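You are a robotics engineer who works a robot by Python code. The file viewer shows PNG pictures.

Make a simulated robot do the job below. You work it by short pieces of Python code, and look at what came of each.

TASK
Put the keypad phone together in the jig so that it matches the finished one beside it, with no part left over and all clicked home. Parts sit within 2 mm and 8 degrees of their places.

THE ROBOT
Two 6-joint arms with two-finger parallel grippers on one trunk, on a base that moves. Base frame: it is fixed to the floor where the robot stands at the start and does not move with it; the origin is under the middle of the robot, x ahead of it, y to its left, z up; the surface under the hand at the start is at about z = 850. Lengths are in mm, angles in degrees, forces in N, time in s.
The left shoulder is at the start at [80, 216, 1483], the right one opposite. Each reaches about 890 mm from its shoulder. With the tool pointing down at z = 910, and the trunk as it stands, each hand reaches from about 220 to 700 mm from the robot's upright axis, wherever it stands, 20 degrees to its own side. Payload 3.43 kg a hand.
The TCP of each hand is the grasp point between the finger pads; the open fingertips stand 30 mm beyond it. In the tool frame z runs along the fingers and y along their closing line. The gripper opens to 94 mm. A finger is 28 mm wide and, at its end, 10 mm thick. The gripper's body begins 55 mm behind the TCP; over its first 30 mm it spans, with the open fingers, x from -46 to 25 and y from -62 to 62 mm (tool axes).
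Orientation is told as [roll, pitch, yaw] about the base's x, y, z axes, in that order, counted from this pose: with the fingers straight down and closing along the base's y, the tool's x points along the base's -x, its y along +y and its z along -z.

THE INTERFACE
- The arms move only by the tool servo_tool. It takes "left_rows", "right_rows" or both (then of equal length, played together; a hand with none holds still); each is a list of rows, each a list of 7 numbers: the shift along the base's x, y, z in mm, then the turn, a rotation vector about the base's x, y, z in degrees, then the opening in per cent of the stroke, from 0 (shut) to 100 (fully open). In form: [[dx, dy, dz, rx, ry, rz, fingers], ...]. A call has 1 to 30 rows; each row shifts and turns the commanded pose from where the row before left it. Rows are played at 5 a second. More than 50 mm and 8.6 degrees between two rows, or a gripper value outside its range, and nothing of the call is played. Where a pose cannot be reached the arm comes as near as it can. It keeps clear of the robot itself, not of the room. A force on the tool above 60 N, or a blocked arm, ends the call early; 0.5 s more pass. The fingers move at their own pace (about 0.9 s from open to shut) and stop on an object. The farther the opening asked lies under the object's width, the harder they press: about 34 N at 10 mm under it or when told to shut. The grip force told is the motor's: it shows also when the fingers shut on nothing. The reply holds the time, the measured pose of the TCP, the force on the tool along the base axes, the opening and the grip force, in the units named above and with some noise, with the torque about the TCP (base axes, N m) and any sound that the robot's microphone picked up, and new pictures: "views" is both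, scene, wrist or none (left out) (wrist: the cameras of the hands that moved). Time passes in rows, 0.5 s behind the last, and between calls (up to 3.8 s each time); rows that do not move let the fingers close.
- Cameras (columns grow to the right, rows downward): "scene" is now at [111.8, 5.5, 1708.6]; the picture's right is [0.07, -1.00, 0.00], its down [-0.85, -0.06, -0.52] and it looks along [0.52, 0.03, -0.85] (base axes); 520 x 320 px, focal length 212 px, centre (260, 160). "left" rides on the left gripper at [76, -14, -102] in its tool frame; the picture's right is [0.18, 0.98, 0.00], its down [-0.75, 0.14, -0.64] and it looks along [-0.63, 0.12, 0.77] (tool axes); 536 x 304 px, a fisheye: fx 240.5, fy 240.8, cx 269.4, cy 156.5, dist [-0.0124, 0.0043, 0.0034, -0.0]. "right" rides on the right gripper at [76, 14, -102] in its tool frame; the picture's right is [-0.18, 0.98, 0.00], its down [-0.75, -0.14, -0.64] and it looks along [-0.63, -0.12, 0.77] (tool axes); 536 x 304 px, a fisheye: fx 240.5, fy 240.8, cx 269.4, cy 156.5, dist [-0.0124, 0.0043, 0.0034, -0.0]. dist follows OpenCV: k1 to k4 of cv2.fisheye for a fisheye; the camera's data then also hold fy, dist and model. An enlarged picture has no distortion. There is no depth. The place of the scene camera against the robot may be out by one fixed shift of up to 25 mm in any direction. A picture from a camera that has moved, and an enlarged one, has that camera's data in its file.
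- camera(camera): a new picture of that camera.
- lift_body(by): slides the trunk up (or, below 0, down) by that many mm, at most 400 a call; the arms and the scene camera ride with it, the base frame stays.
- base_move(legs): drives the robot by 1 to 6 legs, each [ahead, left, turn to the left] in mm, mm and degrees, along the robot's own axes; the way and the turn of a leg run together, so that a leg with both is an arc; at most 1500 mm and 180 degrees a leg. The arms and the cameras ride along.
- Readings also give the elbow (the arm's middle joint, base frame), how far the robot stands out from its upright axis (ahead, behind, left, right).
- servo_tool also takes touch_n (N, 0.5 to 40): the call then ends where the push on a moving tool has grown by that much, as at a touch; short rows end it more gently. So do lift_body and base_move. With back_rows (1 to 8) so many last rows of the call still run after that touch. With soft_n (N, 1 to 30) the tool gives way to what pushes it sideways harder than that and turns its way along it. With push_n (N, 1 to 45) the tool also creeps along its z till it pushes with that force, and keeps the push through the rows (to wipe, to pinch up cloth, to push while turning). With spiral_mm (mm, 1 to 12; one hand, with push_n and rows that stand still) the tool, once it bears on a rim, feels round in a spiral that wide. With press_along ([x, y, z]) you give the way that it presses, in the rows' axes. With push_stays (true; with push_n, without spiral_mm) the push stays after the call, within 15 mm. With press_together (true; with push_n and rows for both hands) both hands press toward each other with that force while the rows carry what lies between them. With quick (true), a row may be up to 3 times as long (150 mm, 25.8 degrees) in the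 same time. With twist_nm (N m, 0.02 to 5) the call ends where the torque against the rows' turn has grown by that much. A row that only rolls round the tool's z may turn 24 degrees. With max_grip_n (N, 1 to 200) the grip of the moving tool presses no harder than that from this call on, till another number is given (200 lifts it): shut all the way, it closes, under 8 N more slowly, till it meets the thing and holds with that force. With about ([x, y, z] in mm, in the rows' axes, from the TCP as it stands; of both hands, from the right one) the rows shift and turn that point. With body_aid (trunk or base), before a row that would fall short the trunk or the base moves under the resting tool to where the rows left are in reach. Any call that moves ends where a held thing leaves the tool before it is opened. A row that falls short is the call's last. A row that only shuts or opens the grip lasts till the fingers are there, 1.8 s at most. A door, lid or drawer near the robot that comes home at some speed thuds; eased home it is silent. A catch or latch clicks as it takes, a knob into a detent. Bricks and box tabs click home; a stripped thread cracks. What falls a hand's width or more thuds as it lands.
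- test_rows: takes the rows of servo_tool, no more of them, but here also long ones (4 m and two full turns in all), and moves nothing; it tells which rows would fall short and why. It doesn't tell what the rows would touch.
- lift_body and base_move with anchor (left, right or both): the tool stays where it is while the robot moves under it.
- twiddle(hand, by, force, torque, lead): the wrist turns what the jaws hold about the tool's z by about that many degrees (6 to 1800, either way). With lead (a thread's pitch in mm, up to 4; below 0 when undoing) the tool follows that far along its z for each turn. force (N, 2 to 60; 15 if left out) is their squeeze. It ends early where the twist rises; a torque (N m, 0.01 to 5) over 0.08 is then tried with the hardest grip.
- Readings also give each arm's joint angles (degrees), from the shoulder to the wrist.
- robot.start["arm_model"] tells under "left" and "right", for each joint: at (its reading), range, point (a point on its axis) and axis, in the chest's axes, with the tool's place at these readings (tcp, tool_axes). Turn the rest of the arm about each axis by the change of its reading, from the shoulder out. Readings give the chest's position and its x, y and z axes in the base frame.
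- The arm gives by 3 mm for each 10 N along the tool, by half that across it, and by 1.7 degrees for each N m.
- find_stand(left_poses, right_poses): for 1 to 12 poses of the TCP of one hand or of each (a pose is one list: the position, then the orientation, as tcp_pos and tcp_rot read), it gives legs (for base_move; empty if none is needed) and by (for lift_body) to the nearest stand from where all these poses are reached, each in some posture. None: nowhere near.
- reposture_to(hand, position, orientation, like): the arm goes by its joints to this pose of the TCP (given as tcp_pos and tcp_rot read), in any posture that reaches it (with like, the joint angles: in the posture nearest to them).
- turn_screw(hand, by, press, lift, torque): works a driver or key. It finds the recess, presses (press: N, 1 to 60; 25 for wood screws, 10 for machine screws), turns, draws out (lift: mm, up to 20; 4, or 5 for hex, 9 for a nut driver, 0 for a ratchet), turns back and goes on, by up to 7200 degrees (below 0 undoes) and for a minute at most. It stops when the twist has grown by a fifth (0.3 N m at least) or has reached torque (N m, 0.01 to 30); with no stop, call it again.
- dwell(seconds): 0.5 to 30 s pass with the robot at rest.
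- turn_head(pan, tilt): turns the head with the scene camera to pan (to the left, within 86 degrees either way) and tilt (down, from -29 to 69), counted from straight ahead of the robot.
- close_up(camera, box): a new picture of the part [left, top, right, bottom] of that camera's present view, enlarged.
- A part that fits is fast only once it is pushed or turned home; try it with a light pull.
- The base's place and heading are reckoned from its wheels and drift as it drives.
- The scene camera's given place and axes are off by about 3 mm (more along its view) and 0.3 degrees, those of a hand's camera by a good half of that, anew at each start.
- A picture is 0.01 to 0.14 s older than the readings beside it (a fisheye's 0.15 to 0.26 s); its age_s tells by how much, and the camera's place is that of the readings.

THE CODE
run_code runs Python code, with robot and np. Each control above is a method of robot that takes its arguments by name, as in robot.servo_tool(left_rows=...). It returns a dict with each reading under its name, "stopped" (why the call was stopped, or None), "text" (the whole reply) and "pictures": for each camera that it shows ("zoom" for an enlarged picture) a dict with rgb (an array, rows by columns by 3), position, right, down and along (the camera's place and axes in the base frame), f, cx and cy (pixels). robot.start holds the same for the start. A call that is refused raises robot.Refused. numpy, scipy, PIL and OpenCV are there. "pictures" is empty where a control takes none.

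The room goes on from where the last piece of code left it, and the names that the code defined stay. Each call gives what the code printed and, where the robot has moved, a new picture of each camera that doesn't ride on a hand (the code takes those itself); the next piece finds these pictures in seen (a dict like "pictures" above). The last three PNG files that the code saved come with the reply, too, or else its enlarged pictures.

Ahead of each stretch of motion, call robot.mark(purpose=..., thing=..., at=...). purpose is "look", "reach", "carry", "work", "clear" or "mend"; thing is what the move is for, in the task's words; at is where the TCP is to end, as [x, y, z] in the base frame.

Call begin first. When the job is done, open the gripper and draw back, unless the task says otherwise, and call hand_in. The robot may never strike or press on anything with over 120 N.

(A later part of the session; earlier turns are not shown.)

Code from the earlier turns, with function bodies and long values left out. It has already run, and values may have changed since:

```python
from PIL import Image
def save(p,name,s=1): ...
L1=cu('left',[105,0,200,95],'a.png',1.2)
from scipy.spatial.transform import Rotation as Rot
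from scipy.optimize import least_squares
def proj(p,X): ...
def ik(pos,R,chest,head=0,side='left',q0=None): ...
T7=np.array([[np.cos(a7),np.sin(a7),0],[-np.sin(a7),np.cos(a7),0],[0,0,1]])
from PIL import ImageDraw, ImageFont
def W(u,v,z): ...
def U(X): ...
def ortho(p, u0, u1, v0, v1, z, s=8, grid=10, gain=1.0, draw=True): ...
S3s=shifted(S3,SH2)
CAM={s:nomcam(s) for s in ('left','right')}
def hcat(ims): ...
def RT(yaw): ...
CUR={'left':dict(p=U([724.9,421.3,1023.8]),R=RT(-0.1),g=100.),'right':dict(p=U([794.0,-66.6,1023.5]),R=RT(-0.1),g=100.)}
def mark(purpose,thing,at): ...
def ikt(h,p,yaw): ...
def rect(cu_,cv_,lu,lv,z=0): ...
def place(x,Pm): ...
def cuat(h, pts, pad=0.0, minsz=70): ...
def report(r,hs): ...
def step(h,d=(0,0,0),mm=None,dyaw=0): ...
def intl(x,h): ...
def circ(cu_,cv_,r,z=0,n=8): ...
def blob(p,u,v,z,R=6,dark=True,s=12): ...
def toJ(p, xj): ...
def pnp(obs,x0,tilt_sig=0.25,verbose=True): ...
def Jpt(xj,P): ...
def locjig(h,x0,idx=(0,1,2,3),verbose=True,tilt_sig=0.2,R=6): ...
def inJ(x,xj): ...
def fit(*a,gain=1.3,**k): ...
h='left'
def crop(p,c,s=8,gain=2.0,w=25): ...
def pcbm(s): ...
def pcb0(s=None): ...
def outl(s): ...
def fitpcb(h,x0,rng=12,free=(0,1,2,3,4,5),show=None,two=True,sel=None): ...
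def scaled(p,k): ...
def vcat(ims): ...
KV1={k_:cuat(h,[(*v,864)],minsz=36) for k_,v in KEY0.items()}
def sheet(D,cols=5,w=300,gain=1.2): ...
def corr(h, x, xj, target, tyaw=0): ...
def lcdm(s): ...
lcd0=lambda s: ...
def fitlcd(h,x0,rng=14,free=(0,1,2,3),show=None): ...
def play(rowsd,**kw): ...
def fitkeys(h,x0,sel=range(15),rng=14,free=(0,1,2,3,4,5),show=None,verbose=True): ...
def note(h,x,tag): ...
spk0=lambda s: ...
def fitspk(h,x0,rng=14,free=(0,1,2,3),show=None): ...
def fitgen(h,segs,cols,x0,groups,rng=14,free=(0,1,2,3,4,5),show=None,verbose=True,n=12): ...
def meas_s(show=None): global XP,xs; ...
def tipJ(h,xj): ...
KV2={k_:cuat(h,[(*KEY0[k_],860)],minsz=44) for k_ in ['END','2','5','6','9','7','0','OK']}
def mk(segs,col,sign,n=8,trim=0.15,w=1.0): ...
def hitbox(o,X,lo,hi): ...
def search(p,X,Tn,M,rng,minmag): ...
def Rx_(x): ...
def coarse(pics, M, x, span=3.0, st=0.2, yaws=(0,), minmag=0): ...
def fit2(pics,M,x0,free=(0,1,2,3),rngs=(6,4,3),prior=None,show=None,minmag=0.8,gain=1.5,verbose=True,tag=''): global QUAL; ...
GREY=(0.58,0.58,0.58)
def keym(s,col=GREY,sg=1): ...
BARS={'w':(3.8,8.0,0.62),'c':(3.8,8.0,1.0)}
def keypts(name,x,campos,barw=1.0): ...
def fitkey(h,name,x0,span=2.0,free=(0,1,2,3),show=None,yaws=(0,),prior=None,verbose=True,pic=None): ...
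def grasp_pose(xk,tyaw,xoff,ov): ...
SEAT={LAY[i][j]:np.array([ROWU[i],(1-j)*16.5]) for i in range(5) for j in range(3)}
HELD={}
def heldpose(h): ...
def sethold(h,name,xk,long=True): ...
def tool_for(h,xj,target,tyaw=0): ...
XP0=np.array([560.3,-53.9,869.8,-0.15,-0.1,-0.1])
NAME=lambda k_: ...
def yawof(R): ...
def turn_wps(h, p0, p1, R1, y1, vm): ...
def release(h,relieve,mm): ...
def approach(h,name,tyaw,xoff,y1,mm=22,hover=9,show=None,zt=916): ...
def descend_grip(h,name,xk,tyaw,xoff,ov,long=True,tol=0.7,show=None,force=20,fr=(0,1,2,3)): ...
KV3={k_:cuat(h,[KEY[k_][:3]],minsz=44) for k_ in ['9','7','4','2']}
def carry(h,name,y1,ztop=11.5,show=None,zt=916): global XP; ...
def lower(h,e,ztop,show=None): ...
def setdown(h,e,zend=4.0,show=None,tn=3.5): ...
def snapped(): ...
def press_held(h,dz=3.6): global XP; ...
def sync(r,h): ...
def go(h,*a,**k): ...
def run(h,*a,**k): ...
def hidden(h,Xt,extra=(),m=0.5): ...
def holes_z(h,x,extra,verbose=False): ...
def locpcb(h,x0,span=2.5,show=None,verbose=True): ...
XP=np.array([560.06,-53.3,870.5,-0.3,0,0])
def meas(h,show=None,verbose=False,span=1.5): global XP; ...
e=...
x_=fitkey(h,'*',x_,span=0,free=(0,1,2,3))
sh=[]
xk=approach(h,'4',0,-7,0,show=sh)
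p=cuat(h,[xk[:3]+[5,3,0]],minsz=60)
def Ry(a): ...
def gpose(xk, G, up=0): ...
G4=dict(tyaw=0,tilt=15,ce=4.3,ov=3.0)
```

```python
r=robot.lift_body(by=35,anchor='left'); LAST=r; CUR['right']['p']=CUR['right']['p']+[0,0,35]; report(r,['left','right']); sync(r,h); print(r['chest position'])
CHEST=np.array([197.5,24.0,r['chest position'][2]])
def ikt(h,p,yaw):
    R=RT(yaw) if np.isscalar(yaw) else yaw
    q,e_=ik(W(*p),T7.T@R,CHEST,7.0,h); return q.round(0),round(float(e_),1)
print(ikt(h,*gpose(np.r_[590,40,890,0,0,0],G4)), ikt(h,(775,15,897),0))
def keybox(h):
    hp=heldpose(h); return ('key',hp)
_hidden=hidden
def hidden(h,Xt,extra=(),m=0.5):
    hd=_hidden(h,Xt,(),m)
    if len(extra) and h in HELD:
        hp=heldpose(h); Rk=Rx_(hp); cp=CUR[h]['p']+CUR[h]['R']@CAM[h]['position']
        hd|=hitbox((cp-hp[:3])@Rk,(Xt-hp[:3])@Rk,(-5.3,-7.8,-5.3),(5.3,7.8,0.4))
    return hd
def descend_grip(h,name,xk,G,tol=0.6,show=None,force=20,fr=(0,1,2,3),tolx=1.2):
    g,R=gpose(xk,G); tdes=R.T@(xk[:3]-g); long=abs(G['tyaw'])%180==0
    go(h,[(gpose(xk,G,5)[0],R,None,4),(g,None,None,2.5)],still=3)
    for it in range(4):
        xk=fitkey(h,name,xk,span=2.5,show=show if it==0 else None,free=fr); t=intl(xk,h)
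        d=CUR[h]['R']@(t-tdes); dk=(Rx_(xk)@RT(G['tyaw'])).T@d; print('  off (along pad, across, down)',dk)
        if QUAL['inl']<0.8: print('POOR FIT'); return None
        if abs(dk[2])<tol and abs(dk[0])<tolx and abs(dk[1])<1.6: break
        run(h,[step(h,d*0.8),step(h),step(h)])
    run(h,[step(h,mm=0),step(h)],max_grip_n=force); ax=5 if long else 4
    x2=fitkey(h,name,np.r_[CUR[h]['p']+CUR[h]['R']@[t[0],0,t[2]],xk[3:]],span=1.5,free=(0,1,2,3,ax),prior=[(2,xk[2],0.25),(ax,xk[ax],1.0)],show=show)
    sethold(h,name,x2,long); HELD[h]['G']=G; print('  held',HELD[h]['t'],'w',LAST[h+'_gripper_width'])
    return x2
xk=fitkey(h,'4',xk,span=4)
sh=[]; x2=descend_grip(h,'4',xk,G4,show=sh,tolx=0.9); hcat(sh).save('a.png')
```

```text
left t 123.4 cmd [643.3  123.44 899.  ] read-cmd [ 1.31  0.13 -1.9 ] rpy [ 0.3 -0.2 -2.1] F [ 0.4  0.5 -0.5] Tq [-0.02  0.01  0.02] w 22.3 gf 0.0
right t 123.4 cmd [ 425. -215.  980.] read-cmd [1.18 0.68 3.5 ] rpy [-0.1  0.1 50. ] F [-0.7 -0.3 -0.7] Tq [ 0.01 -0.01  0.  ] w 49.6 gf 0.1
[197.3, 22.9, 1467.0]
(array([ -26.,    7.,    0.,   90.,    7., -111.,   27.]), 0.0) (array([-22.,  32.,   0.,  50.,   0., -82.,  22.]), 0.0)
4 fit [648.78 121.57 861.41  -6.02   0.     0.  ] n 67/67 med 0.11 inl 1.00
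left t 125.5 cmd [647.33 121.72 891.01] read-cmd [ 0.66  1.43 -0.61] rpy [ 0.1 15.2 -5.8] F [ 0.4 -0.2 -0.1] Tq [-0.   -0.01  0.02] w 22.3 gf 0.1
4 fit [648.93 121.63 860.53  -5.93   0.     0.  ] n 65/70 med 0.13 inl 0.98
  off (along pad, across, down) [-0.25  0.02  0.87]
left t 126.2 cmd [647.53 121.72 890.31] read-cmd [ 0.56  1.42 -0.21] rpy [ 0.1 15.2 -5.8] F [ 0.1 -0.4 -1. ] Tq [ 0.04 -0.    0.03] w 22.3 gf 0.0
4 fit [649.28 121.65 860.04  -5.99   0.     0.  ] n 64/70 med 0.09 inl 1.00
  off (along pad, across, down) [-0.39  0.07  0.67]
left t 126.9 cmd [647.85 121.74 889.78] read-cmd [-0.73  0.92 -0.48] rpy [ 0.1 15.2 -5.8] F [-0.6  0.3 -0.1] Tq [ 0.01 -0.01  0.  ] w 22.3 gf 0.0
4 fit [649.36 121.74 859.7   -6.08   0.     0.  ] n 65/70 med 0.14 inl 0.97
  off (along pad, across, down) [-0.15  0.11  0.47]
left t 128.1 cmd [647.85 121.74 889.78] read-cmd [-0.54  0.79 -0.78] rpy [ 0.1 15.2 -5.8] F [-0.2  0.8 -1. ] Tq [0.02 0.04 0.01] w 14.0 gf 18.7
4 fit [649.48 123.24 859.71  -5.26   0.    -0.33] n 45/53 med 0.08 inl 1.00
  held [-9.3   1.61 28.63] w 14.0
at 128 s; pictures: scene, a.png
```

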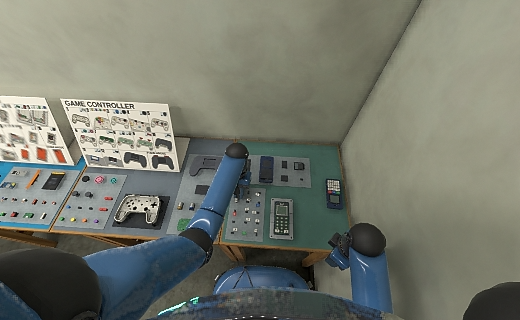

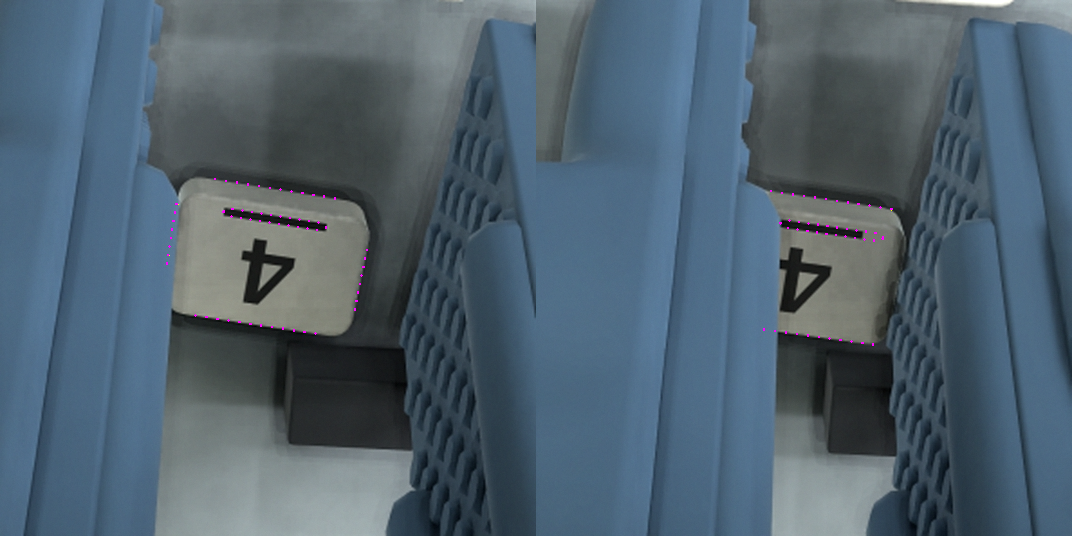

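```python
def fit2(pics,M,x0,free=(0,1,2,3),rngs=(6,4,3),prior=None,show=None,minmag=0.8,gain=1.5,verbose=True,tag=''):
    x=np.array(x0[:6],float); free=list(free)
    for rg in rngs:
        ob=[]
        for p,idx in pics:
            Mi=M[idx]; ok,uv,nr,_,_=search(p,place(x,Mi[:,:3]),Mi[:,3:6]@Rx_(x).T@T7,Mi,rg,minmag); ob.append((p,Mi[ok],uv[ok],nr[ok]))
        def f(y):
            xx=x.copy(); xx[free]=y
            return np.concatenate([((proj(p,place(xx,Mi[:,:3]))-uv)*nr).sum(1)*Mi[:,10] for p,Mi,uv,nr in ob])
        def fp(y):
            r_=f(y); r_=np.sign(r_)*0.6*np.sqrt(np.log1p((r_/0.6)**2))
            if prior is None: return r_
            xx=x.copy(); xx[free]=y
            return np.r_[r_,prior(xx) if callable(prior) else [(xx[k]-m_)/s_ for k,m_,s_ in prior]]
        s=least_squares(fp,x[free]); x[free]=s.x; rs=f(s.x)
    global QUAL; QUAL=Q=dict(n=len(rs),tot=sum(len(i) for _,i in pics),med=float(np.median(np.abs(rs))),inl=float((np.abs(rs)<1).mean()))
    if verbose: print(tag,'fit',x,'n %d/%d med %.2f inl %.2f'%(Q['n'],Q['tot'],Q['med'],Q['inl']))
    if show is not None:
        for (p,Mi,uv,nr),(_,idx) in zip(ob,pics):
            im=Image.fromarray(np.clip(p['rgb']*float(gain),0,255).astype(np.uint8)); d=ImageDraw.Draw(im)
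            for u_,v_ in uv: d.point([u_,v_],fill=(255,255,0))
            for u_,v_ in proj(p,place(x,M[idx][:,:3])): d.ellipse([u_-1,v_-1,u_+.5,v_+.5],fill=(255,0,255))
            show.append(im)
    return x
def fitheld(h,name,x0,long,show=None,sz=0.15,search_x=0.0,verbose=False,sp=1.0):
    c=CUR[h]; x=np.array(x0[:6],float); t0=intl(x,h); t0[1]=-0.03; x[:3]=c['p']+c['R']@t0
    p=cuat(h,[x[:3]],minsz=46); cp=U(p['position']); ax=5 if long else 4; ka=1 if long else 0; z0=x[2]; a0=x[ax]
    def pr(xx):
        a=c['R'].T@Rx_(xx)[:,ka]
        return [(intl(xx,h)[1]+0.03)/0.03,(xx[2]-z0)/sz,np.degrees(a[0])/0.25,np.degrees(a[2])/0.15,(xx[ax]-a0)/sp]
    x=least_squares(lambda y: np.r_[pr(np.r_[x[:3],y]),(y-x[3:])*0.01],x[3:]).x; x=np.r_[c['p']+c['R']@t0,x]
    M=keypts(name,x,cp); idx=np.where(~hidden(h,U(place(x,M[:,:3]).T).T,m=0.35))[0]
    best=None; xd=c['R'][:,0]*[1,1,0]; xd/=np.linalg.norm(xd)
    for dx in (np.arange(-search_x,search_x+.01,0.25) if search_x else [0]):
        xx=x.copy(); xx[:3]+=xd*dx; Mi=M[idx]; ok,uv,nr,m,ss=search(p,place(xx,Mi[:,:3]),Mi[:,3:6]@Rx_(xx).T@T7,Mi,1.5,0)
        sc=(np.clip(m.max(1),0,8)*Mi[:,10]).sum()
        if best is None or sc>best[0]: best=(sc,xx)
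    return fit2([(p,idx)],M,best[1],(0,1,2,3,4,5),(4,3,2.5),pr,show,verbose=verbose,tag=name)
def meas(h,show=None,verbose=False,span=1.5):
    global XP
    XP=locpcb(h,XP,span=span,show=show,verbose=verbose); q1=dict(QUAL); note(h,XP,'pcb')
    nm=HELD[h]['name']; xk=fitheld(h,nm,heldpose(h),HELD[h]['long'],show,search_x=0.75); e=inJ(xk,XP)
    e[:2]=inJ(np.r_[Jpt(xk,[0,0,-6]),0],XP)[:2]-SEAT[nm]; e[3]=(e[3]+180)%360-180
    print(nm,'err',e,'| tool',intl(xk,h),'tilt',xk[4:],'| pcb',XP[:4],'q %.2f/%.2f n%d'%(q1['inl'],QUAL['inl'],q1['n']),'inJig',q1['holes'])
    return e
def descend_grip(h,name,xk,G,tol=0.65,show=None,force=20,fr=(0,1,2,3),tolx=1.2):
    g,R=gpose(xk,G); tdes=R.T@(xk[:3]-g); long=abs(G['tyaw'])%180==0
    go(h,[(gpose(xk,G,5)[0],R,None,4),(g,None,None,2.5)],still=3)
    for it in range(4):
        xk=fitkey(h,name,xk,span=2.5,show=show if it==0 else None,free=fr); t=intl(xk,h)
        d=CUR[h]['R']@(t-tdes); dk=(Rx_(xk)@RT(G['tyaw'])).T@d; print('  off (along pad, across, down)',dk)
        if QUAL['inl']<0.8: print('POOR FIT'); return None
        if abs(dk[2])<tol and abs(dk[0])<tolx and abs(dk[1])<1.6: break
        run(h,[step(h,d),step(h),step(h)])
    return close_on(h,name,xk,G,show,force)
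def close_on(h,name,xk,G,show=None,force=20):
    long=abs(G['tyaw'])%180==0
    run(h,[step(h,mm=0),step(h)],max_grip_n=force)
    x2=fitheld(h,name,xk,long,show,0.2,1.5,True)
    sethold(h,name,x2,long); HELD[h]['G']=G; print('  held',HELD[h]['t'],'w',LAST[h+'_gripper_width'])
    return x2
sh=[]; x2=fitheld(h,'4',np.array([649.36,121.74,859.7,-6.08,0,0]),True,sh,0.2,1.5,True); sethold(h,'4',x2); HELD[h]['G']=G4; print(HELD[h]['t'])
XP0=np.array([559.7,-53.6,869.8,-0.25,0,0])
e=carry(h,'4',0,show=sh); hcat(sh).save('a.png')
```

```text
4 fit [649.33 121.61 859.71  -5.72   0.1   -0.24] n 41/44 med 0.12 inl 1.00
[-9.31 -0.03 28.63]
left t 131.4 cmd [529.42 -36.93 911.38] read-cmd [ 1.26 -0.24 -1.58] rpy [-0.1 15.7 -0.6] F [0.2 0.1 0.2] Tq [-0.   -0.01  0.  ] w 14.0 gf 19.3
4 err [ 0.99  0.11 10.93 -0.32] | tool [-9.33 -0.03 28.61] tilt [-0.09  0.27] | pcb [558.58 -53.75 870.37  -0.2 ] q 0.99/0.97 n230 inJig [-0.19 -0.25  5.44  0.12  2.  ]
at 131 s; pictures: scene, a.png
```

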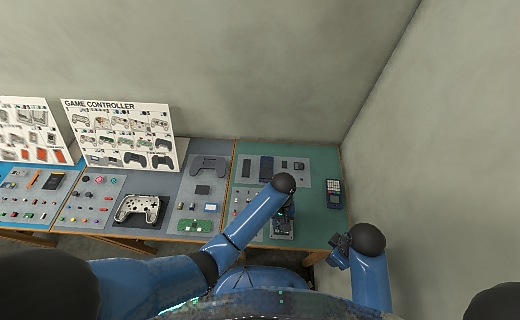

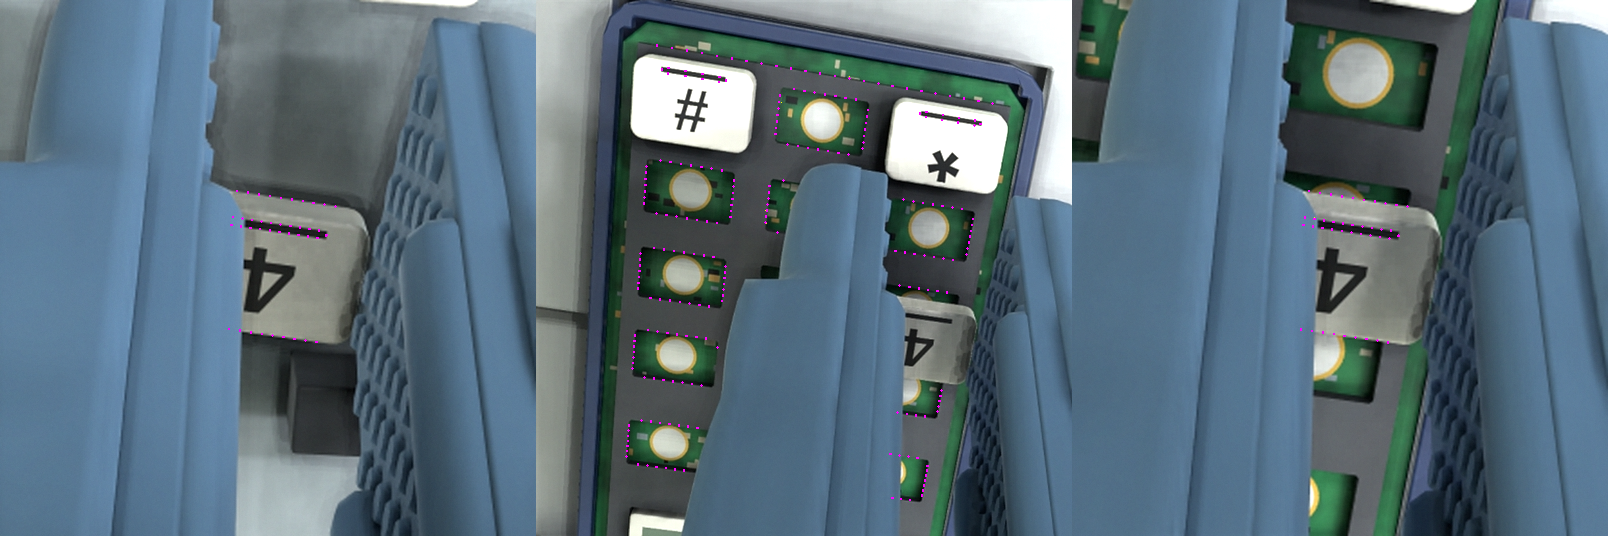

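```python
def _hidden(h,Xt,extra=(),m=0.5):
    c=CUR[h]; L=(Xt-c['p'])@c['R']; o=CAM[h]['position']; w=LAST[h+'_gripper_width']/2
    bx=[((-50,-64,-90),(27,64,-53)),((-18,-w-20,-60),(18,w+20,-42))]
    for sg in (1,-1):
        for xh,y0,y1,z1 in [(14+m,w+0.2-m,w+11+m,30+m),(14.5+m,w-1.2-m,w+14.5+m,7)]:
            ys=sorted([sg*y0,sg*y1]); bx.append(((-xh,ys[0],-55),(xh,ys[1],z1)))
    hd=np.zeros(len(L),bool)
    for lo,hi in bx: hd|=hitbox(o,L,lo,hi)
    return hd
def insert_free(h,e,show=None):
    e=lower(h,e,7.6)
    for i in range(2):
        if max(abs(e[0]),abs(e[1]))>0.65: e=lower(h,e,min(e[2],7.3))
    e=setdown(h,e,zend=3.9)
    if snapped(): print('snapped on setting down'); return True,e,0.8
    if e[2]<5.7:
        ok,e=press_held(h); return ok,e,3.4
    return False,e,0
ok,e,rel=insert_free(h,e); print(ok)
```

```text
left t 132.5 cmd [528.43 -37.05 908.04] read-cmd [ 1.29 -0.52 -1.14] rpy [-0.1 15.7 -0.6] F [ 0.1  0.1 -0.4] Tq [ 0.01  0.01 -0.01] w 14.0 gf 19.7
4 err [-0.54  0.94  8.   -0.3 ] | tool [-9.33 -0.03 28.61] tilt [-0.09  0.2 ] | pcb [559.12 -54.69 869.98  -0.21] q 0.98/1.00 n221 inJig [-0.2  -0.25  5.43  0.1   2.  ]
left t 133.2 cmd [528.96 -37.98 907.34] read-cmd [ 1.49  1.44 -0.94] rpy [-0.1 15.7 -0.5] F [-0.2 -0.4 -0.5] Tq [0.   0.   0.03] w 14.0 gf 18.8
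4 err [-0.09  1.02  6.42 -0.31] | tool [-9.33 -0.03 28.61] tilt [-0.09  0.17] | pcb [559.25 -55.66 870.86  -0.1 ] q 0.97/0.97 n223 inJig [-0.24 -0.26  5.44  0.13  2.  ]
left t 133.9 cmd [529.05 -39.01 907.34] read-cmd [ 0.3   1.79 -0.84] rpy [-0.1 15.7 -0.6] F [-0.8  0.2  0.3] Tq [-0.01  0.01  0.05] w 14.0 gf 19.3
4 err [ 0.03 -0.1   6.37 -0.32] | tool [-9.33 -0.03 28.61] tilt [-0.09  0.2 ] | pcb [559.19 -55.6  870.9   -0.19] q 0.97/1.00 n217 inJig [-0.19 -0.23  5.44  0.12  2.  ]
left t 135.5 cmd [529.03 -38.92 904.87] read-cmd [ 0.39  2.21 -0.87] rpy [-0.1 15.7 -0.5] F [0.  0.4 0.5] Tq [ 0.06 -0.04  0.02] w 14.0 gf 19.0
4 err [-0.55 -0.48  5.09 -0.29] | tool [-9.33 -0.03 28.61] tilt [-0.09  0.17] | pcb [559.77 -55.11 869.71  -0.13] q 0.99/1.00 n213 inJig [-0.37 -0.27  5.4   0.11  2.  ]
left t 136.6 cmd [529.03 -38.92 901.27] read-cmd [0.53 1.68 2.93] rpy [-0.1 15.7 -0.6] F [-1.7  0.7  8.2] Tq [ 0.05 -0.02 -0.02] w 14.0 gf 19.3
  >> None ['heard: snap']
4 err [-0.45 -0.49  4.36 -0.36] | tool [-9.33 -0.03 28.6 ] tilt [-0.1   0.11] | pcb [559.66 -55.12 866.85  -0.16] q 0.97/0.97 n210 inJig [-0.29 -0.22  5.42  0.13  2.  ]
True
at 137 s; pictures: scene, 385_zoom.png, 386_zoom.png, 387_zoom.png
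```

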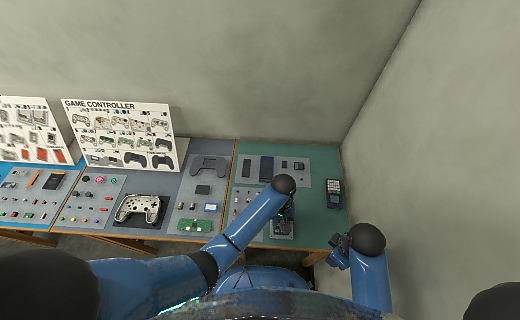

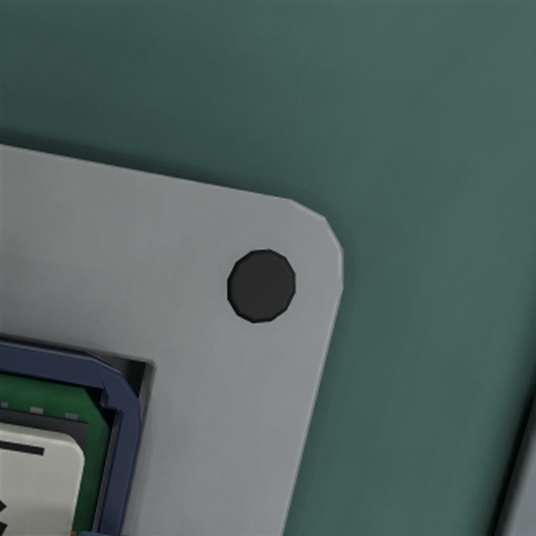

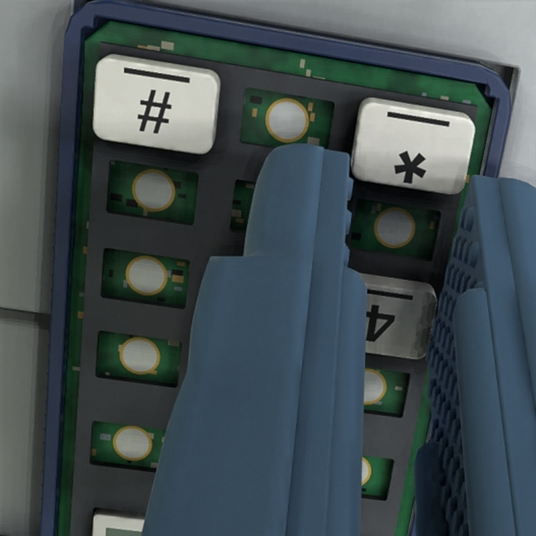

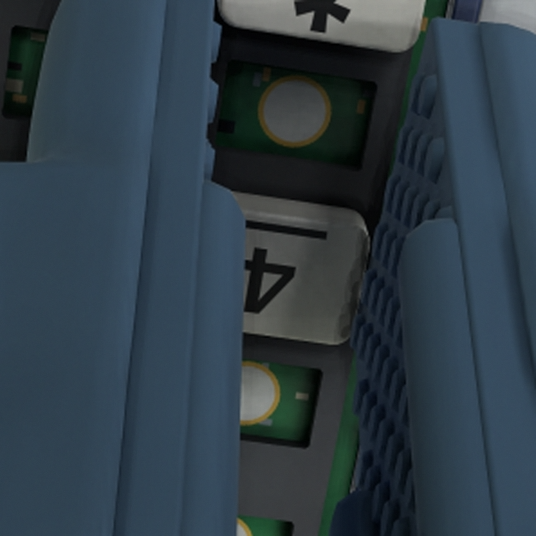

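```python
def keypts_full(name,x,campos):
    M=keypts(name,x,campos); cl=Rx_(x).T@(campos-x[:3]); top=rect(0,0,9.6,14.6,-0.15); ex=[M]
    for i,(nrm,dist) in enumerate([((1,0),5),((0,-1),7.5),((-1,0),5),((0,1),7.5)]):
        if cl[0]*nrm[0]+cl[1]*nrm[1]>dist+15: ex.append(mk([top[i]],GREY,0,6,0.25,0.25))
    return np.vstack(ex)
def draw_key(p,x,sz=400,gain=1.3,half=14):
    c=proj(p,W(*x[:3])); s=p['f']/np.linalg.norm(W(*x[:3])-p['position'])*half*1.1
    box=(c[0]-s,c[1]-s,c[0]+s,c[1]+s); k=sz/(2*s)
    im=Image.fromarray(np.clip(p['rgb']*float(gain),0,255).astype(np.uint8)).transform((sz,sz),Image.EXTENT,box,Image.BICUBIC); d=ImageDraw.Draw(im)
    for segs,col in [(rect(0,0,10,15),(255,0,255)),(rect(-3.8,0,0.6,8),(0,255,255)),(rect(0,0,10,15,-4.5),(255,160,0))]:
        for a,b in segs: d.line([tuple((proj(p,place(x,t))-box[:2])*k) for t in (a,b)],fill=col)
    return im
def search6(name,pics,x0,rolls,pitches,yaws,span=4):
    res=[]
    for ro in rolls:
        for pi in pitches:
            for ya in yaws:
                x=np.array([*x0[:3],ya,ro,pi],float); p=pics[0]; M=keypts_full(name,x,U(p['position'])); idx=np.arange(len(M))
                try:
                    x=coarse([(p,idx)],M,x,span,0.3); x=fit2([(p,idx)],M,x,(0,1,3,4,5),(8,5,3),verbose=False)
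                    M=keypts_full(name,x,U(p['position'])); idx=np.arange(len(M)); x=fit2([(p,idx)],M,x,(0,1,2,3,4,5),(3,2.5),[(2,x0[2],1.5)],verbose=False)
                except Exception as ex: continue
                res.append((QUAL['n']*QUAL['inl']/QUAL['tot']-0.2*QUAL['med'],x))
    res.sort(key=lambda t:-t[0]); print(name,[(round(s,2),x.round(1).tolist()) for s,x in res[:2]]); return res[0][1]
x9=search6('9',[KV3['9']],[629.7,79,861],(-15,0,15),(25,40),(-35,-20))
x3=search6('3',[KV1['3']],[505.4,43,860.5],(-35,-20,20,35),(-15,0,15),(80,))
x7=search6('7',[L1],[650,48,863],(-15,0,15),(-35,-20),(-8,))
BARS['c']=(3.8,8.0,1.0)
xE=search6('END',[KV1['END']],[565,131.5,861],(-30,-15,0,15,30),(-15,0,15),(-88,))
vcat([hcat([draw_key(KV3['9'],x9),draw_key(KV1['3'],x3),draw_key(L1,x7),draw_key(KV1['END'],xE)]),hcat([draw_key(KV1['9'],x9),draw_key(S3s,x3-[2.2,0,0,0,0,0]),draw_key(S3s,x7),draw_key(KV2['END'],xE)])]).save('a.png')
```

```text
9 [(0.89, [628.5, 79.1, 862.6, -51.5, -29.0, 28.0]), (0.76, [628.8, 80.2, 864.0, -46.9, -21.6, 30.5])]
3 [(0.8, [507.0, 41.7, 863.0, 82.5, 23.1, 15.0]), (0.66, [506.6, 43.7, 861.5, 88.8, 31.9, 4.4])]
7 [(0.98, [653.2, 45.9, 863.3, -11.5, -0.8, -49.1]), (0.98, [653.2, 45.9, 863.3, -11.5, -0.8, -49.1])]
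END [(0.74, [564.4, 131.5, 860.7, -87.2, 34.7, 0.6]), (0.74, [564.4, 131.5, 860.7, -87.2, 34.7, 0.6])]
at 137 s; pictures: a.png
```

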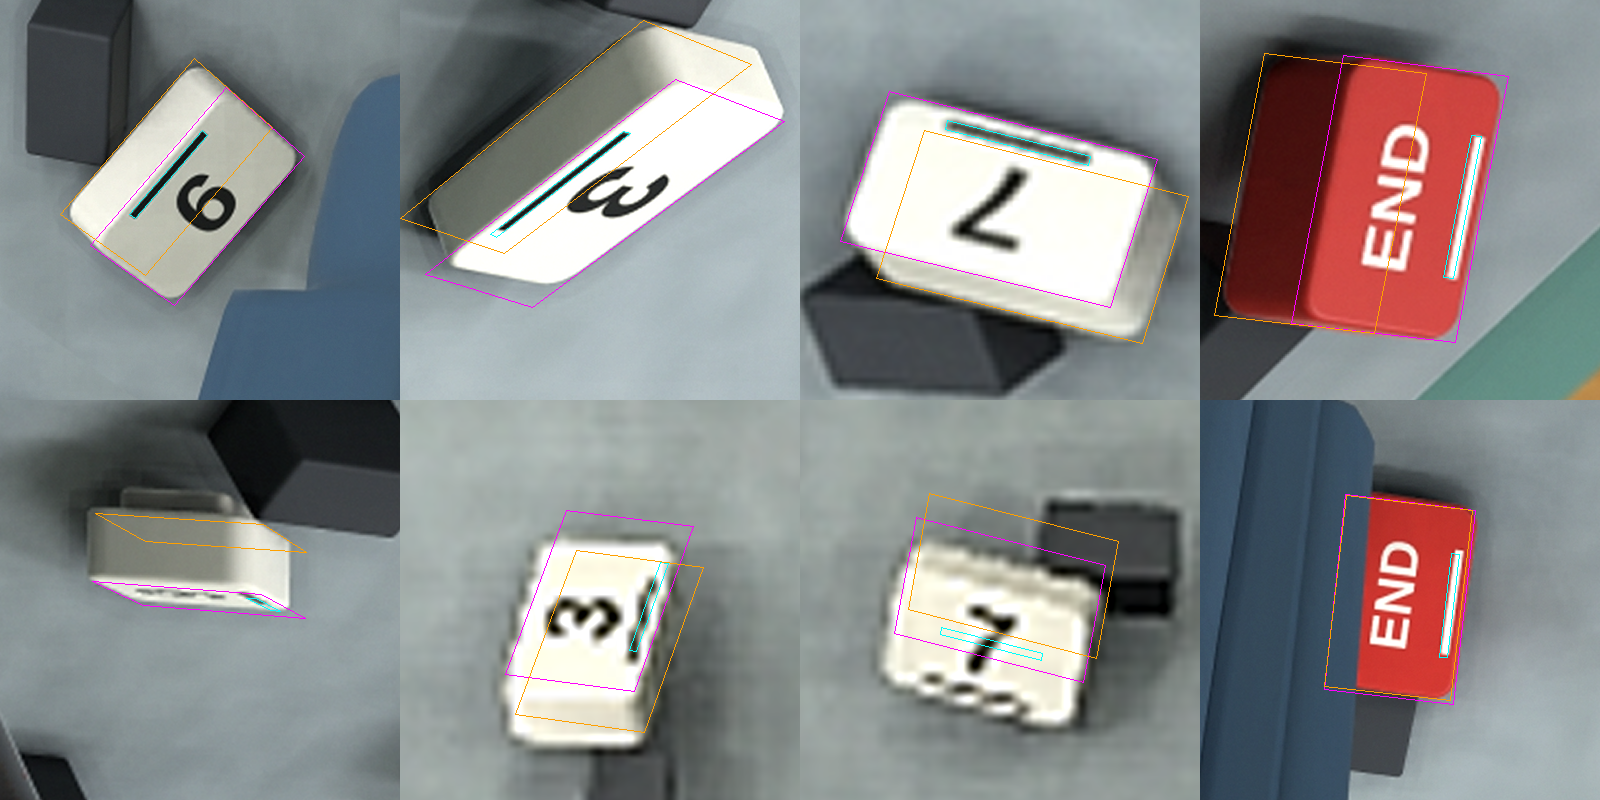

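```python
def travel(h,g,R,y1,mm=None,zt=914,vend=8):
    c=CUR[h]['p']; dirn=(g-c)*[1,1,0]; dirn/=np.linalg.norm(dirn)
    p0=np.array([c[0],c[1],max(c[2]+7,zt-4)]); p1=p0+dirn*10; p1[2]=max(zt,p0[2]); p2=g-dirn*6; p2[2]=max(zt-2,g[2]+4)
    return go(h,[(p0,None,None,7),(p1,None,mm,20)]+turn_wps(h,p1,p2,R,y1,32)+[(g,None,None,vend)],still=3)
release(h,rel,19)
Gp=dict(tyaw=0,tilt=0,ce=2.5,ov=0,end=-1)
g,R=gpose(np.array([652,46.5,871,-11,0,0]),Gp)
mark('reach','7 key',g-[0,0,14])
travel(h,g,R,-11,22)
p7=cuat(h,[(653,45,859)],minsz=56)
x7=search6('7',[p7],[652,46.5,860],(0,),(-45,),(-11,))
hcat([draw_key(p7,x7,600),ortho(p7,638,670,26,58,861.5,s=18,grid=2)]).save('a.png')
p9=cuat(h,[(626,80,859)],minsz=50); save(p9,'b.png')
```

```text
left t 138.3 cmd [529.03 -38.92 904.67] read-cmd [ 0.91 -0.08 -1.37] rpy [ 0.  15.8 -0.5] F [-1.1  0.1 -0.3] Tq [-0.02  0.02  0.  ] w 19.0 gf 0.1
left t 141.0 cmd [640.71  48.69 901.  ] read-cmd [ 0.07  0.38 -1.  ] rpy [ -0.2  -0.4 -10.9] F [-0.1  0.2 -0.4] Tq [ 0.01  0.01 -0.03] w 22.3 gf 0.1
7 [(0.84, [650.7, 47.5, 860.7, -14.4, 3.2, -60.8])]
at 141 s; pictures: scene, a.png, b.png
```

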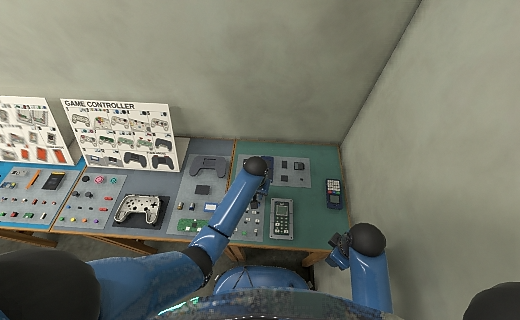

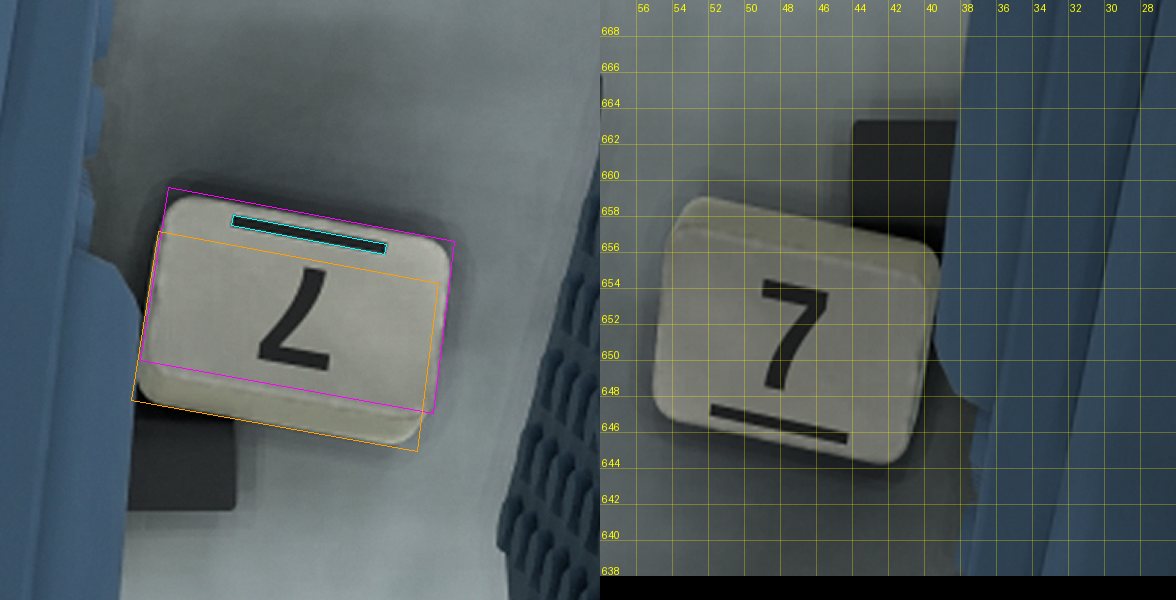

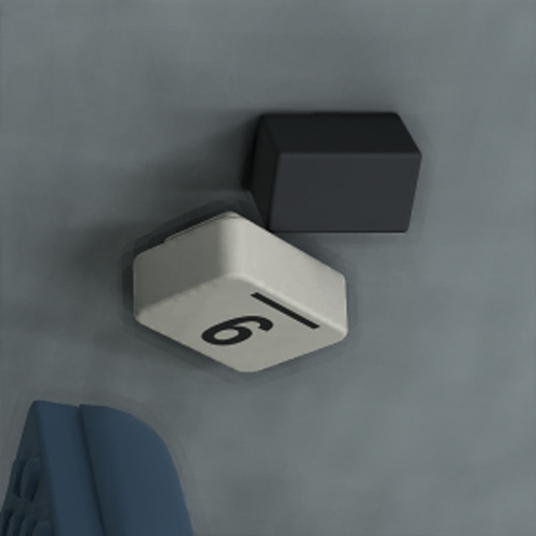

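```python
mark('work','7 key (lay it flat)',(632,50,890))
xf=np.array([651.2,47.4,856.6,-12.5,0,0])
g,R=gpose(xf,dict(tyaw=0,tilt=0,ce=4.6,ov=0,end=-1))
go(h,[(g+[0,0,5],R,None,5),(g,None,None,2.5)],still=2)
a=cuat(h,[(653,45,859)],minsz=56)
run(h,[step(h,mm=0),step(h)],max_grip_n=12)
b=cuat(h,[(653,45,859)],minsz=56)
hcat([Image.fromarray(np.clip(i['rgb']*1.4,0,255).astype(np.uint8)) for i in (a,b)]).save('a.png')
```

```text
left t 142.7 cmd [642.02  49.43 886.6 ] read-cmd [ 1.63  0.89 -0.9 ] rpy [ -0.1   0.2 -12.5] F [-0.   0.8 -0.6] Tq [-0.01 -0.05  0.01] w 22.3 gf 0.3
left t 144.1 cmd [642.02  49.43 886.6 ] read-cmd [ 1.93  0.86 -1.1 ] rpy [ -0.1   0.2 -12.5] F [0.3 0.3 0.5] Tq [-0.03 -0.01  0.  ] w 14.6 gf 9.5
at 144 s; pictures: scene, a.png
```

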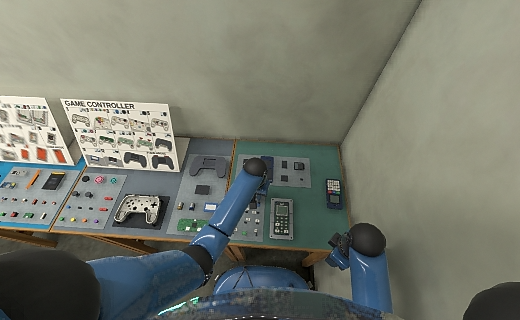

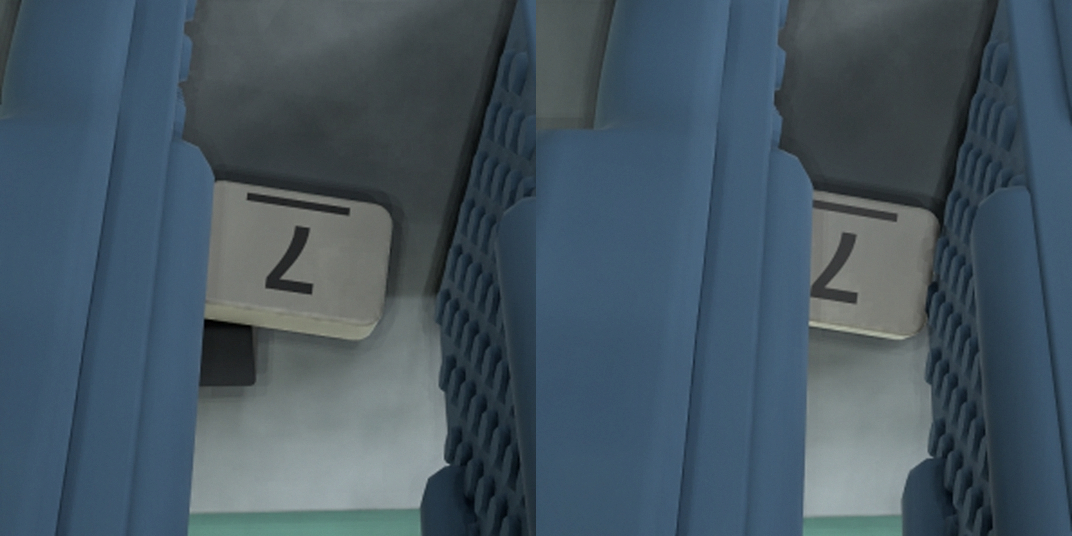

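```python
def about_corner(h,s,d,R):
    c=CUR[h]; k=np.array([s*14,0,30.]); return c['p']+c['R']@k+np.array(d,float)-R@k
R1=RT(-10)@Ry(20)
go(h,[(about_corner(h,-1,(-3.5,0.3,0.6),R1),R1,None,4),(about_corner(h,-1,(-10,1,0.2),R1),None,None,4)],still=1)
run(h,[step(h,mm=22),step(h),step(h)])
cc=CUR[h]['p']+CUR[h]['R']@[-14,0,30]; print(cc)
sh=[]; xk=fitkey(h,'7',np.r_[cc[0],cc[1],860,-10,0,0],span=6,yaws=(-5,0,5),show=sh); hcat(sh).save('a.png')
p9b=cuat(h,[(626,80,859)],minsz=50); save(p9b,'b.png')
```

```text
left t 145.9 cmd [642.73  47.88 889.73] read-cmd [ 0.6  -0.23 -0.43] rpy [  0.1  19.7 -10.2] F [ 0.1 -0.2  0.3] Tq [-0.01  0.03  0.01] w 14.6 gf 9.8
left t 147.2 cmd [642.73  47.88 889.73] read-cmd [ 0.35  0.21 -0.13] rpy [  0.1  19.7 -10.2] F [0.2 0.2 0.3] Tq [ 0.    0.   -0.02] w 22.5 gf 0.0
[645.75  47.39 856.77]
7 fit [644.56  47.61 860.29 -11.36   0.     0.  ] n 64/70 med 0.16 inl 1.00
at 147 s; pictures: scene, a.png, b.png
```

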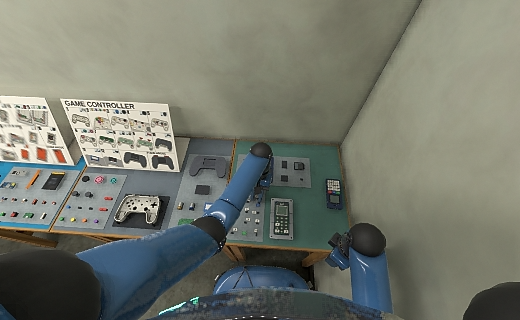

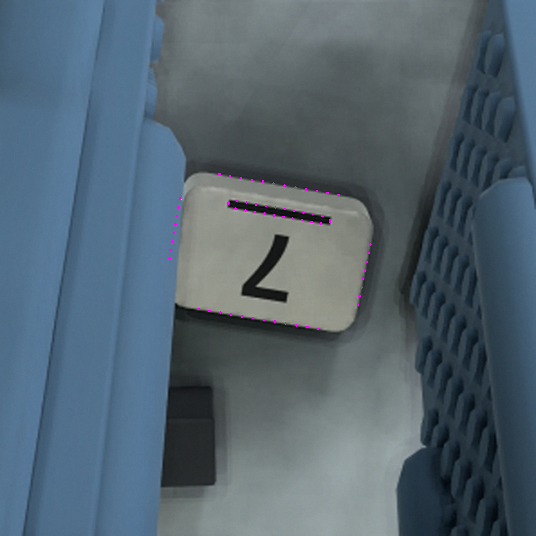

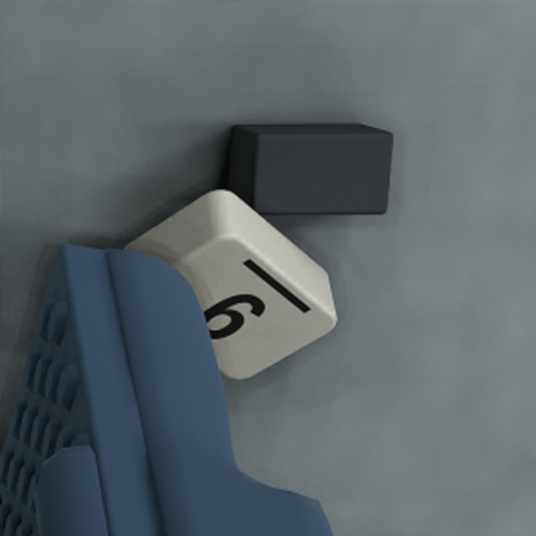

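```python
def descend_grip(h,name,xk,G,tol=0.65,show=None,force=20,fr=(0,1,2,3),tolx=1.0,direct=False):
    g,R=gpose(xk,G); tdes=R.T@(xk[:3]-g)
    go(h,([] if direct else [(gpose(xk,G,5)[0],R,None,4)])+[(g,R,None,2.5)],still=3)
    for it in range(4):
        xk=fitkey(h,name,xk,span=2.5,show=show if it==0 else None,free=fr); t=intl(xk,h)
        d=CUR[h]['R']@(t-tdes); dk=(Rx_(xk)@RT(G['tyaw'])).T@d; print('  off (along pad, across, down)',dk)
        if QUAL['inl']<0.8: print('POOR FIT'); return None
        if abs(dk[2])<tol and abs(dk[0])<tolx and abs(dk[1])<1.6: break
        run(h,[step(h,d),step(h),step(h)])
    return close_on(h,name,xk,G,show,force)
def carry(h,name,y1,ztop=11.5,show=None,zt=912):
    global XP
    XP=XP0.copy(); g,R=tool_for(h,XP0,[*SEAT[name],ztop]); c=CUR[h]['p']
    mark('carry',NAME(name),g-[0,0,ztop-5])
    dirn=(g-c)*[1,1,0]; dirn/=np.linalg.norm(dirn); zt=max(zt,g[2]+3)
    p0=np.array([c[0],c[1],max(c[2]+9,zt-7)]); p1=p0+dirn*8; p1[2]=zt; p2=g-dirn*4; p2[2]=g[2]+4.5
    w=[(c+[0,0,3],None,None,3),(p0,None,None,8),(p1,None,None,20)]+turn_wps(h,p1,p2,R,y1,32)+[(g,None,None,4)]
    go(h,w,still=3)
    return meas(h,show,span=4)
G20=dict(tyaw=0,tilt=20,ce=4.0,ov=3.1)
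for zz in (11.5,16): print(ikt(h,*gpose(np.r_[Jpt(XP0,[*SEAT['7'],zz]),0,0,0],G20)))
print(ikt(h,*gpose(np.array([644,47,886,0,0,0]),G20)),ikt(h,*gpose(np.array([590,5,886,0,0,0]),G20)))
mark('reach','7 key',gpose(xk,G20)[0])
sh=[]; x2=descend_grip(h,'7',xk,G20,show=sh,direct=True,tolx=0.8); hcat(sh).save('a.png')
```

```text
(array([ -39.,    7.,    0.,   88.,   13., -110.,   42.]), 0.0)
(array([ -39.,    7.,    0.,   89.,   13., -111.,   42.]), 0.0)
(array([ -21.,   18.,    0.,   74.,    8., -111.,   23.]), 0.0) (array([ -29.,   13.,    0.,   81.,   10., -112.,   31.]), 0.0)
left t 148.5 cmd [645.64  47.39 890.16] read-cmd [-0.24  1.61 -0.86] rpy [  0.   20.  -11.2] F [-0.2  0.6 -1.2] Tq [ 0.01  0.02 -0.01] w 22.5 gf 0.0
7 fit [644.33  47.04 860.48 -11.46   0.     0.  ] n 63/70 med 0.16 inl 1.00
  off (along pad, across, down) [ 0.11 -0.6  -0.2 ]
left t 149.8 cmd [645.64  47.39 890.16] read-cmd [ 0.05  1.48 -0.66] rpy [ -0.1  20.1 -11.1] F [-0.1  0.5 -0.1] Tq [ 0.01  0.01 -0.05] w 14.0 gf 19.4
7 fit [644.15  47.62 860.58 -11.12  -0.1   -0.49] n 39/39 med 0.12 inl 1.00
  held [-8.76 -0.01 28.3 ] w 14.0
at 150 s; pictures: scene, a.png
```

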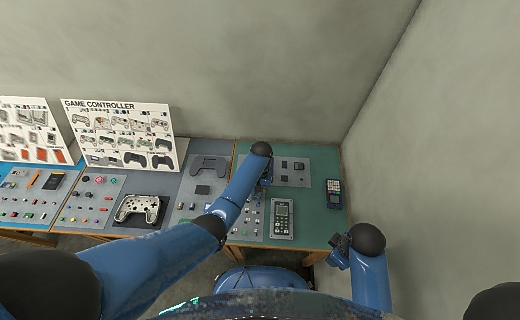

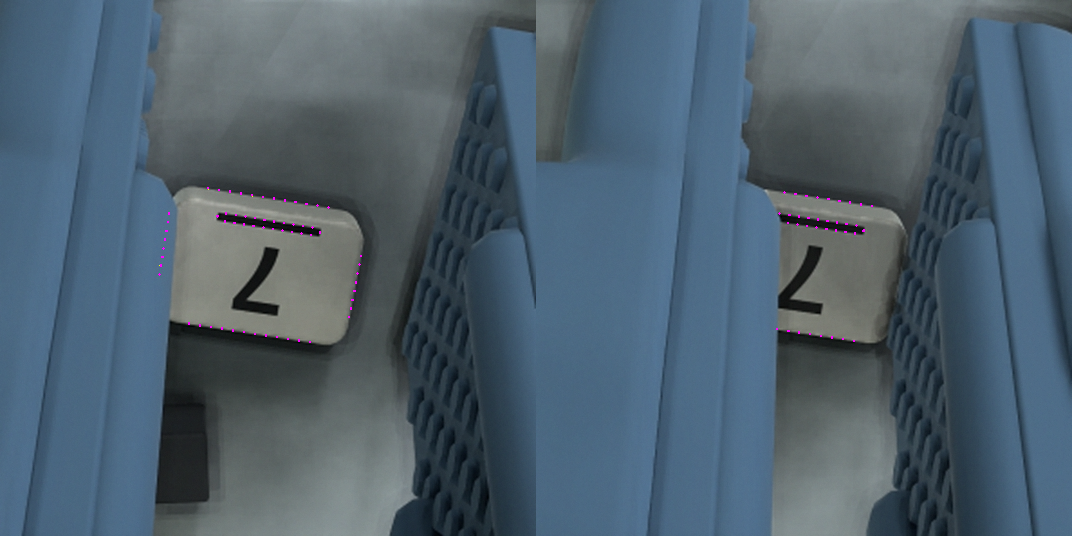

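```python
def _hidden(h,Xt,extra=(),m=0.5):
    c=CUR[h]; L=(Xt-c['p'])@c['R']; o=CAM[h]['position']; w=LAST[h+'_gripper_width']/2
    bx=[((-50,-64,-90),(27,64,-53)),((-18,-w-20,-60),(18,w+20,-42))]
    for sg in (1,-1):
        for xh,y0,y1,z1 in [(14+m,w+0.2-m,w+11+m,30+m),(14.5+m,w-2.2-m,w+14.5+m,7)]:
            ys=sorted([sg*y0,sg*y1]); bx.append(((-xh,ys[0],-55),(xh,ys[1],z1)))
    hd=np.zeros(len(L),bool)
    for lo,hi in bx: hd|=hitbox(o,L,lo,hi)
    return hd
sh=[]; e=carry(h,'7',0,show=sh); hcat(sh).save('a.png')
ok,e,rel=insert_free(h,e); print(ok)
```

```text
left t 152.8 cmd [520.53 -36.92 910.87] read-cmd [0.53 0.23 0.43] rpy [ 0.2 20.5 -0.5] F [-0.6 -0.1 -0.2] Tq [-0.01 -0.03  0.  ] w 14.0 gf 19.4
7 err [ 0.89  1.55 11.61 -0.41] | tool [-8.75 -0.01 28.24] tilt [ 0.18 -0.21] | pcb [558.9  -55.01 869.75  -0.22] q 0.99/1.00 n154 inJig [-0.36 -0.34  5.41  0.05  2.  ]
left t 153.9 cmd [519.64 -38.47 906.87] read-cmd [ 1.51  0.06 -1.37] rpy [ 0.3 20.5 -0.5] F [0.9 1.5 0.8] Tq [-0.02 -0.02 -0.01] w 14.0 gf 19.2
7 err [ 0.19  0.41  7.28 -0.42] | tool [-8.76 -0.01 28.25] tilt [ 0.27 -0.14] | pcb [558.7  -55.37 870.06  -0.24] q 0.99/1.00 n148 inJig [-0.35 -0.36  5.42  0.04  2.  ]
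left t 155.9 cmd [519.49 -38.8  903.49] read-cmd [-0.13  0.61  1.31] rpy [ 0.2 20.5 -0.5] F [-0.7  0.4  0.7] Tq [-0.   -0.02 -0.01] w 14.0 gf 18.8
7 err [-0.29  0.01  4.98 -0.46] | tool [-8.75 -0.01 28.24] tilt [ 0.18 -0.3 ] | pcb [559.07 -55.32 868.99  -0.18] q 0.99/1.00 n138 inJig [-0.33 -0.34  5.43  0.05  2.  ]
left t 157.0 cmd [519.49 -38.8  899.89] read-cmd [-0.04  0.5   4.51] rpy [ 0.3 20.5 -0.5] F [-1.   1.1 11.7] Tq [0.06 0.08 0.  ] w 14.0 gf 19.0
  >> None ['heard: snap']
7 err [-0.16 -0.09  4.55 -0.47] | tool [-8.75 -0.01 28.24] tilt [ 0.27 -0.29] | pcb [558.93 -55.18 865.83  -0.21] q 0.99/1.00 n138 inJig [-0.38 -0.35  5.42  0.05  2.  ]
True
at 157 s; pictures: scene, a.png
```

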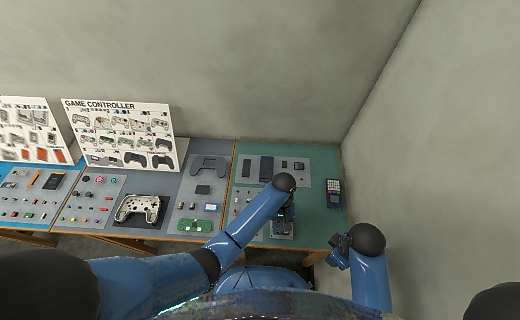

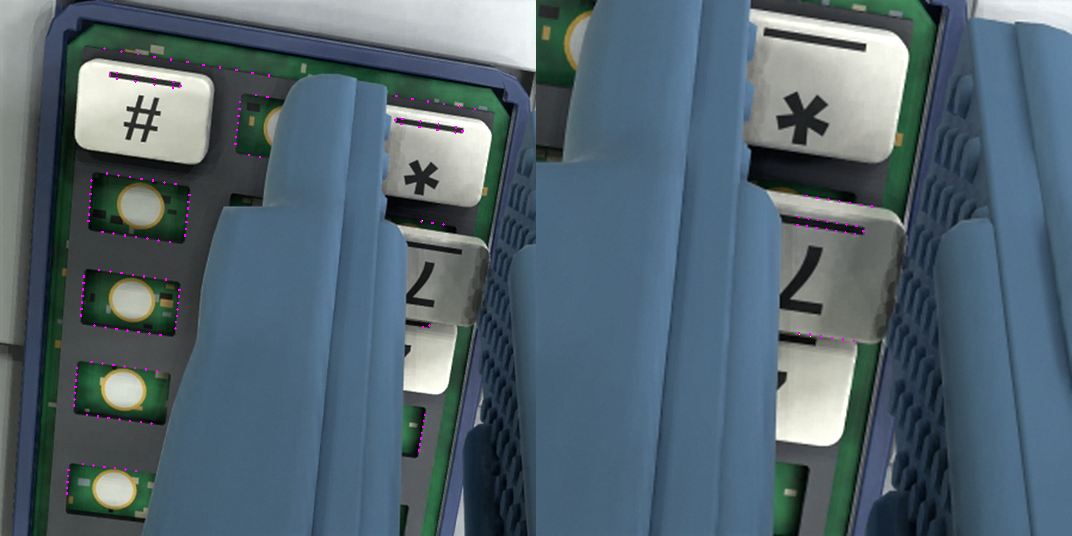

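```python
KTOP=4.6; XP0=np.array([559.0,-54.8,869.8,-0.2,0,0])
x9b=search6('9',[p9],[628.5,79.1,861.5],(-29,),(28,),(-51,)); x9c=search6('9',[KV3['9']],[628.5,79.1,862],(-29,),(28,),(-51,))
release(h,3.9,19)
cen=np.array([626.8,79.0]); ya=-37
g=np.r_[cen+3*np.array([np.cos(np.radians(ya)),np.sin(np.radians(ya))]),902]
mark('reach','9 key',g-[0,0,15])
travel(h,g,RT(ya),ya,25)
p9=cuat(h,[(625,80,859)],minsz=60)
x9=search6('9',[p9],[628.5,79.1,861.8],(-29,),(28,),(-51,))
hcat([draw_key(p9,x9,600),ortho(p9,608,642,62,96,861.5,s=18,grid=2)]).save('a.png')
```

```text
9 [(0.9, [627.1, 78.3, 865.0, -52.2, -30.1, 28.3])]
9 [(0.91, [628.5, 79.2, 862.7, -51.6, -29.1, 28.1])]
left t 158.3 cmd [519.49 -38.8  903.79] read-cmd [ 1.08  1.37 -0.29] rpy [ 0.4 20.6 -0.4] F [ 0.1  0.6 -0.4] Tq [-0.01 -0.01 -0.01] w 21.4 gf 0.1
left t 161.2 cmd [629.2   77.19 902.  ] read-cmd [ 2.02 -0.53  0.3 ] rpy [ -0.2   0.2 -37.1] F [-0.7  0.5 -0.2] Tq [-0.04  0.03  0.01] w 24.8 gf 0.1
9 [(0.84, [626.7, 78.8, 862.9, -52.3, -30.2, 27.5])]
at 161 s; pictures: scene, a.png
```

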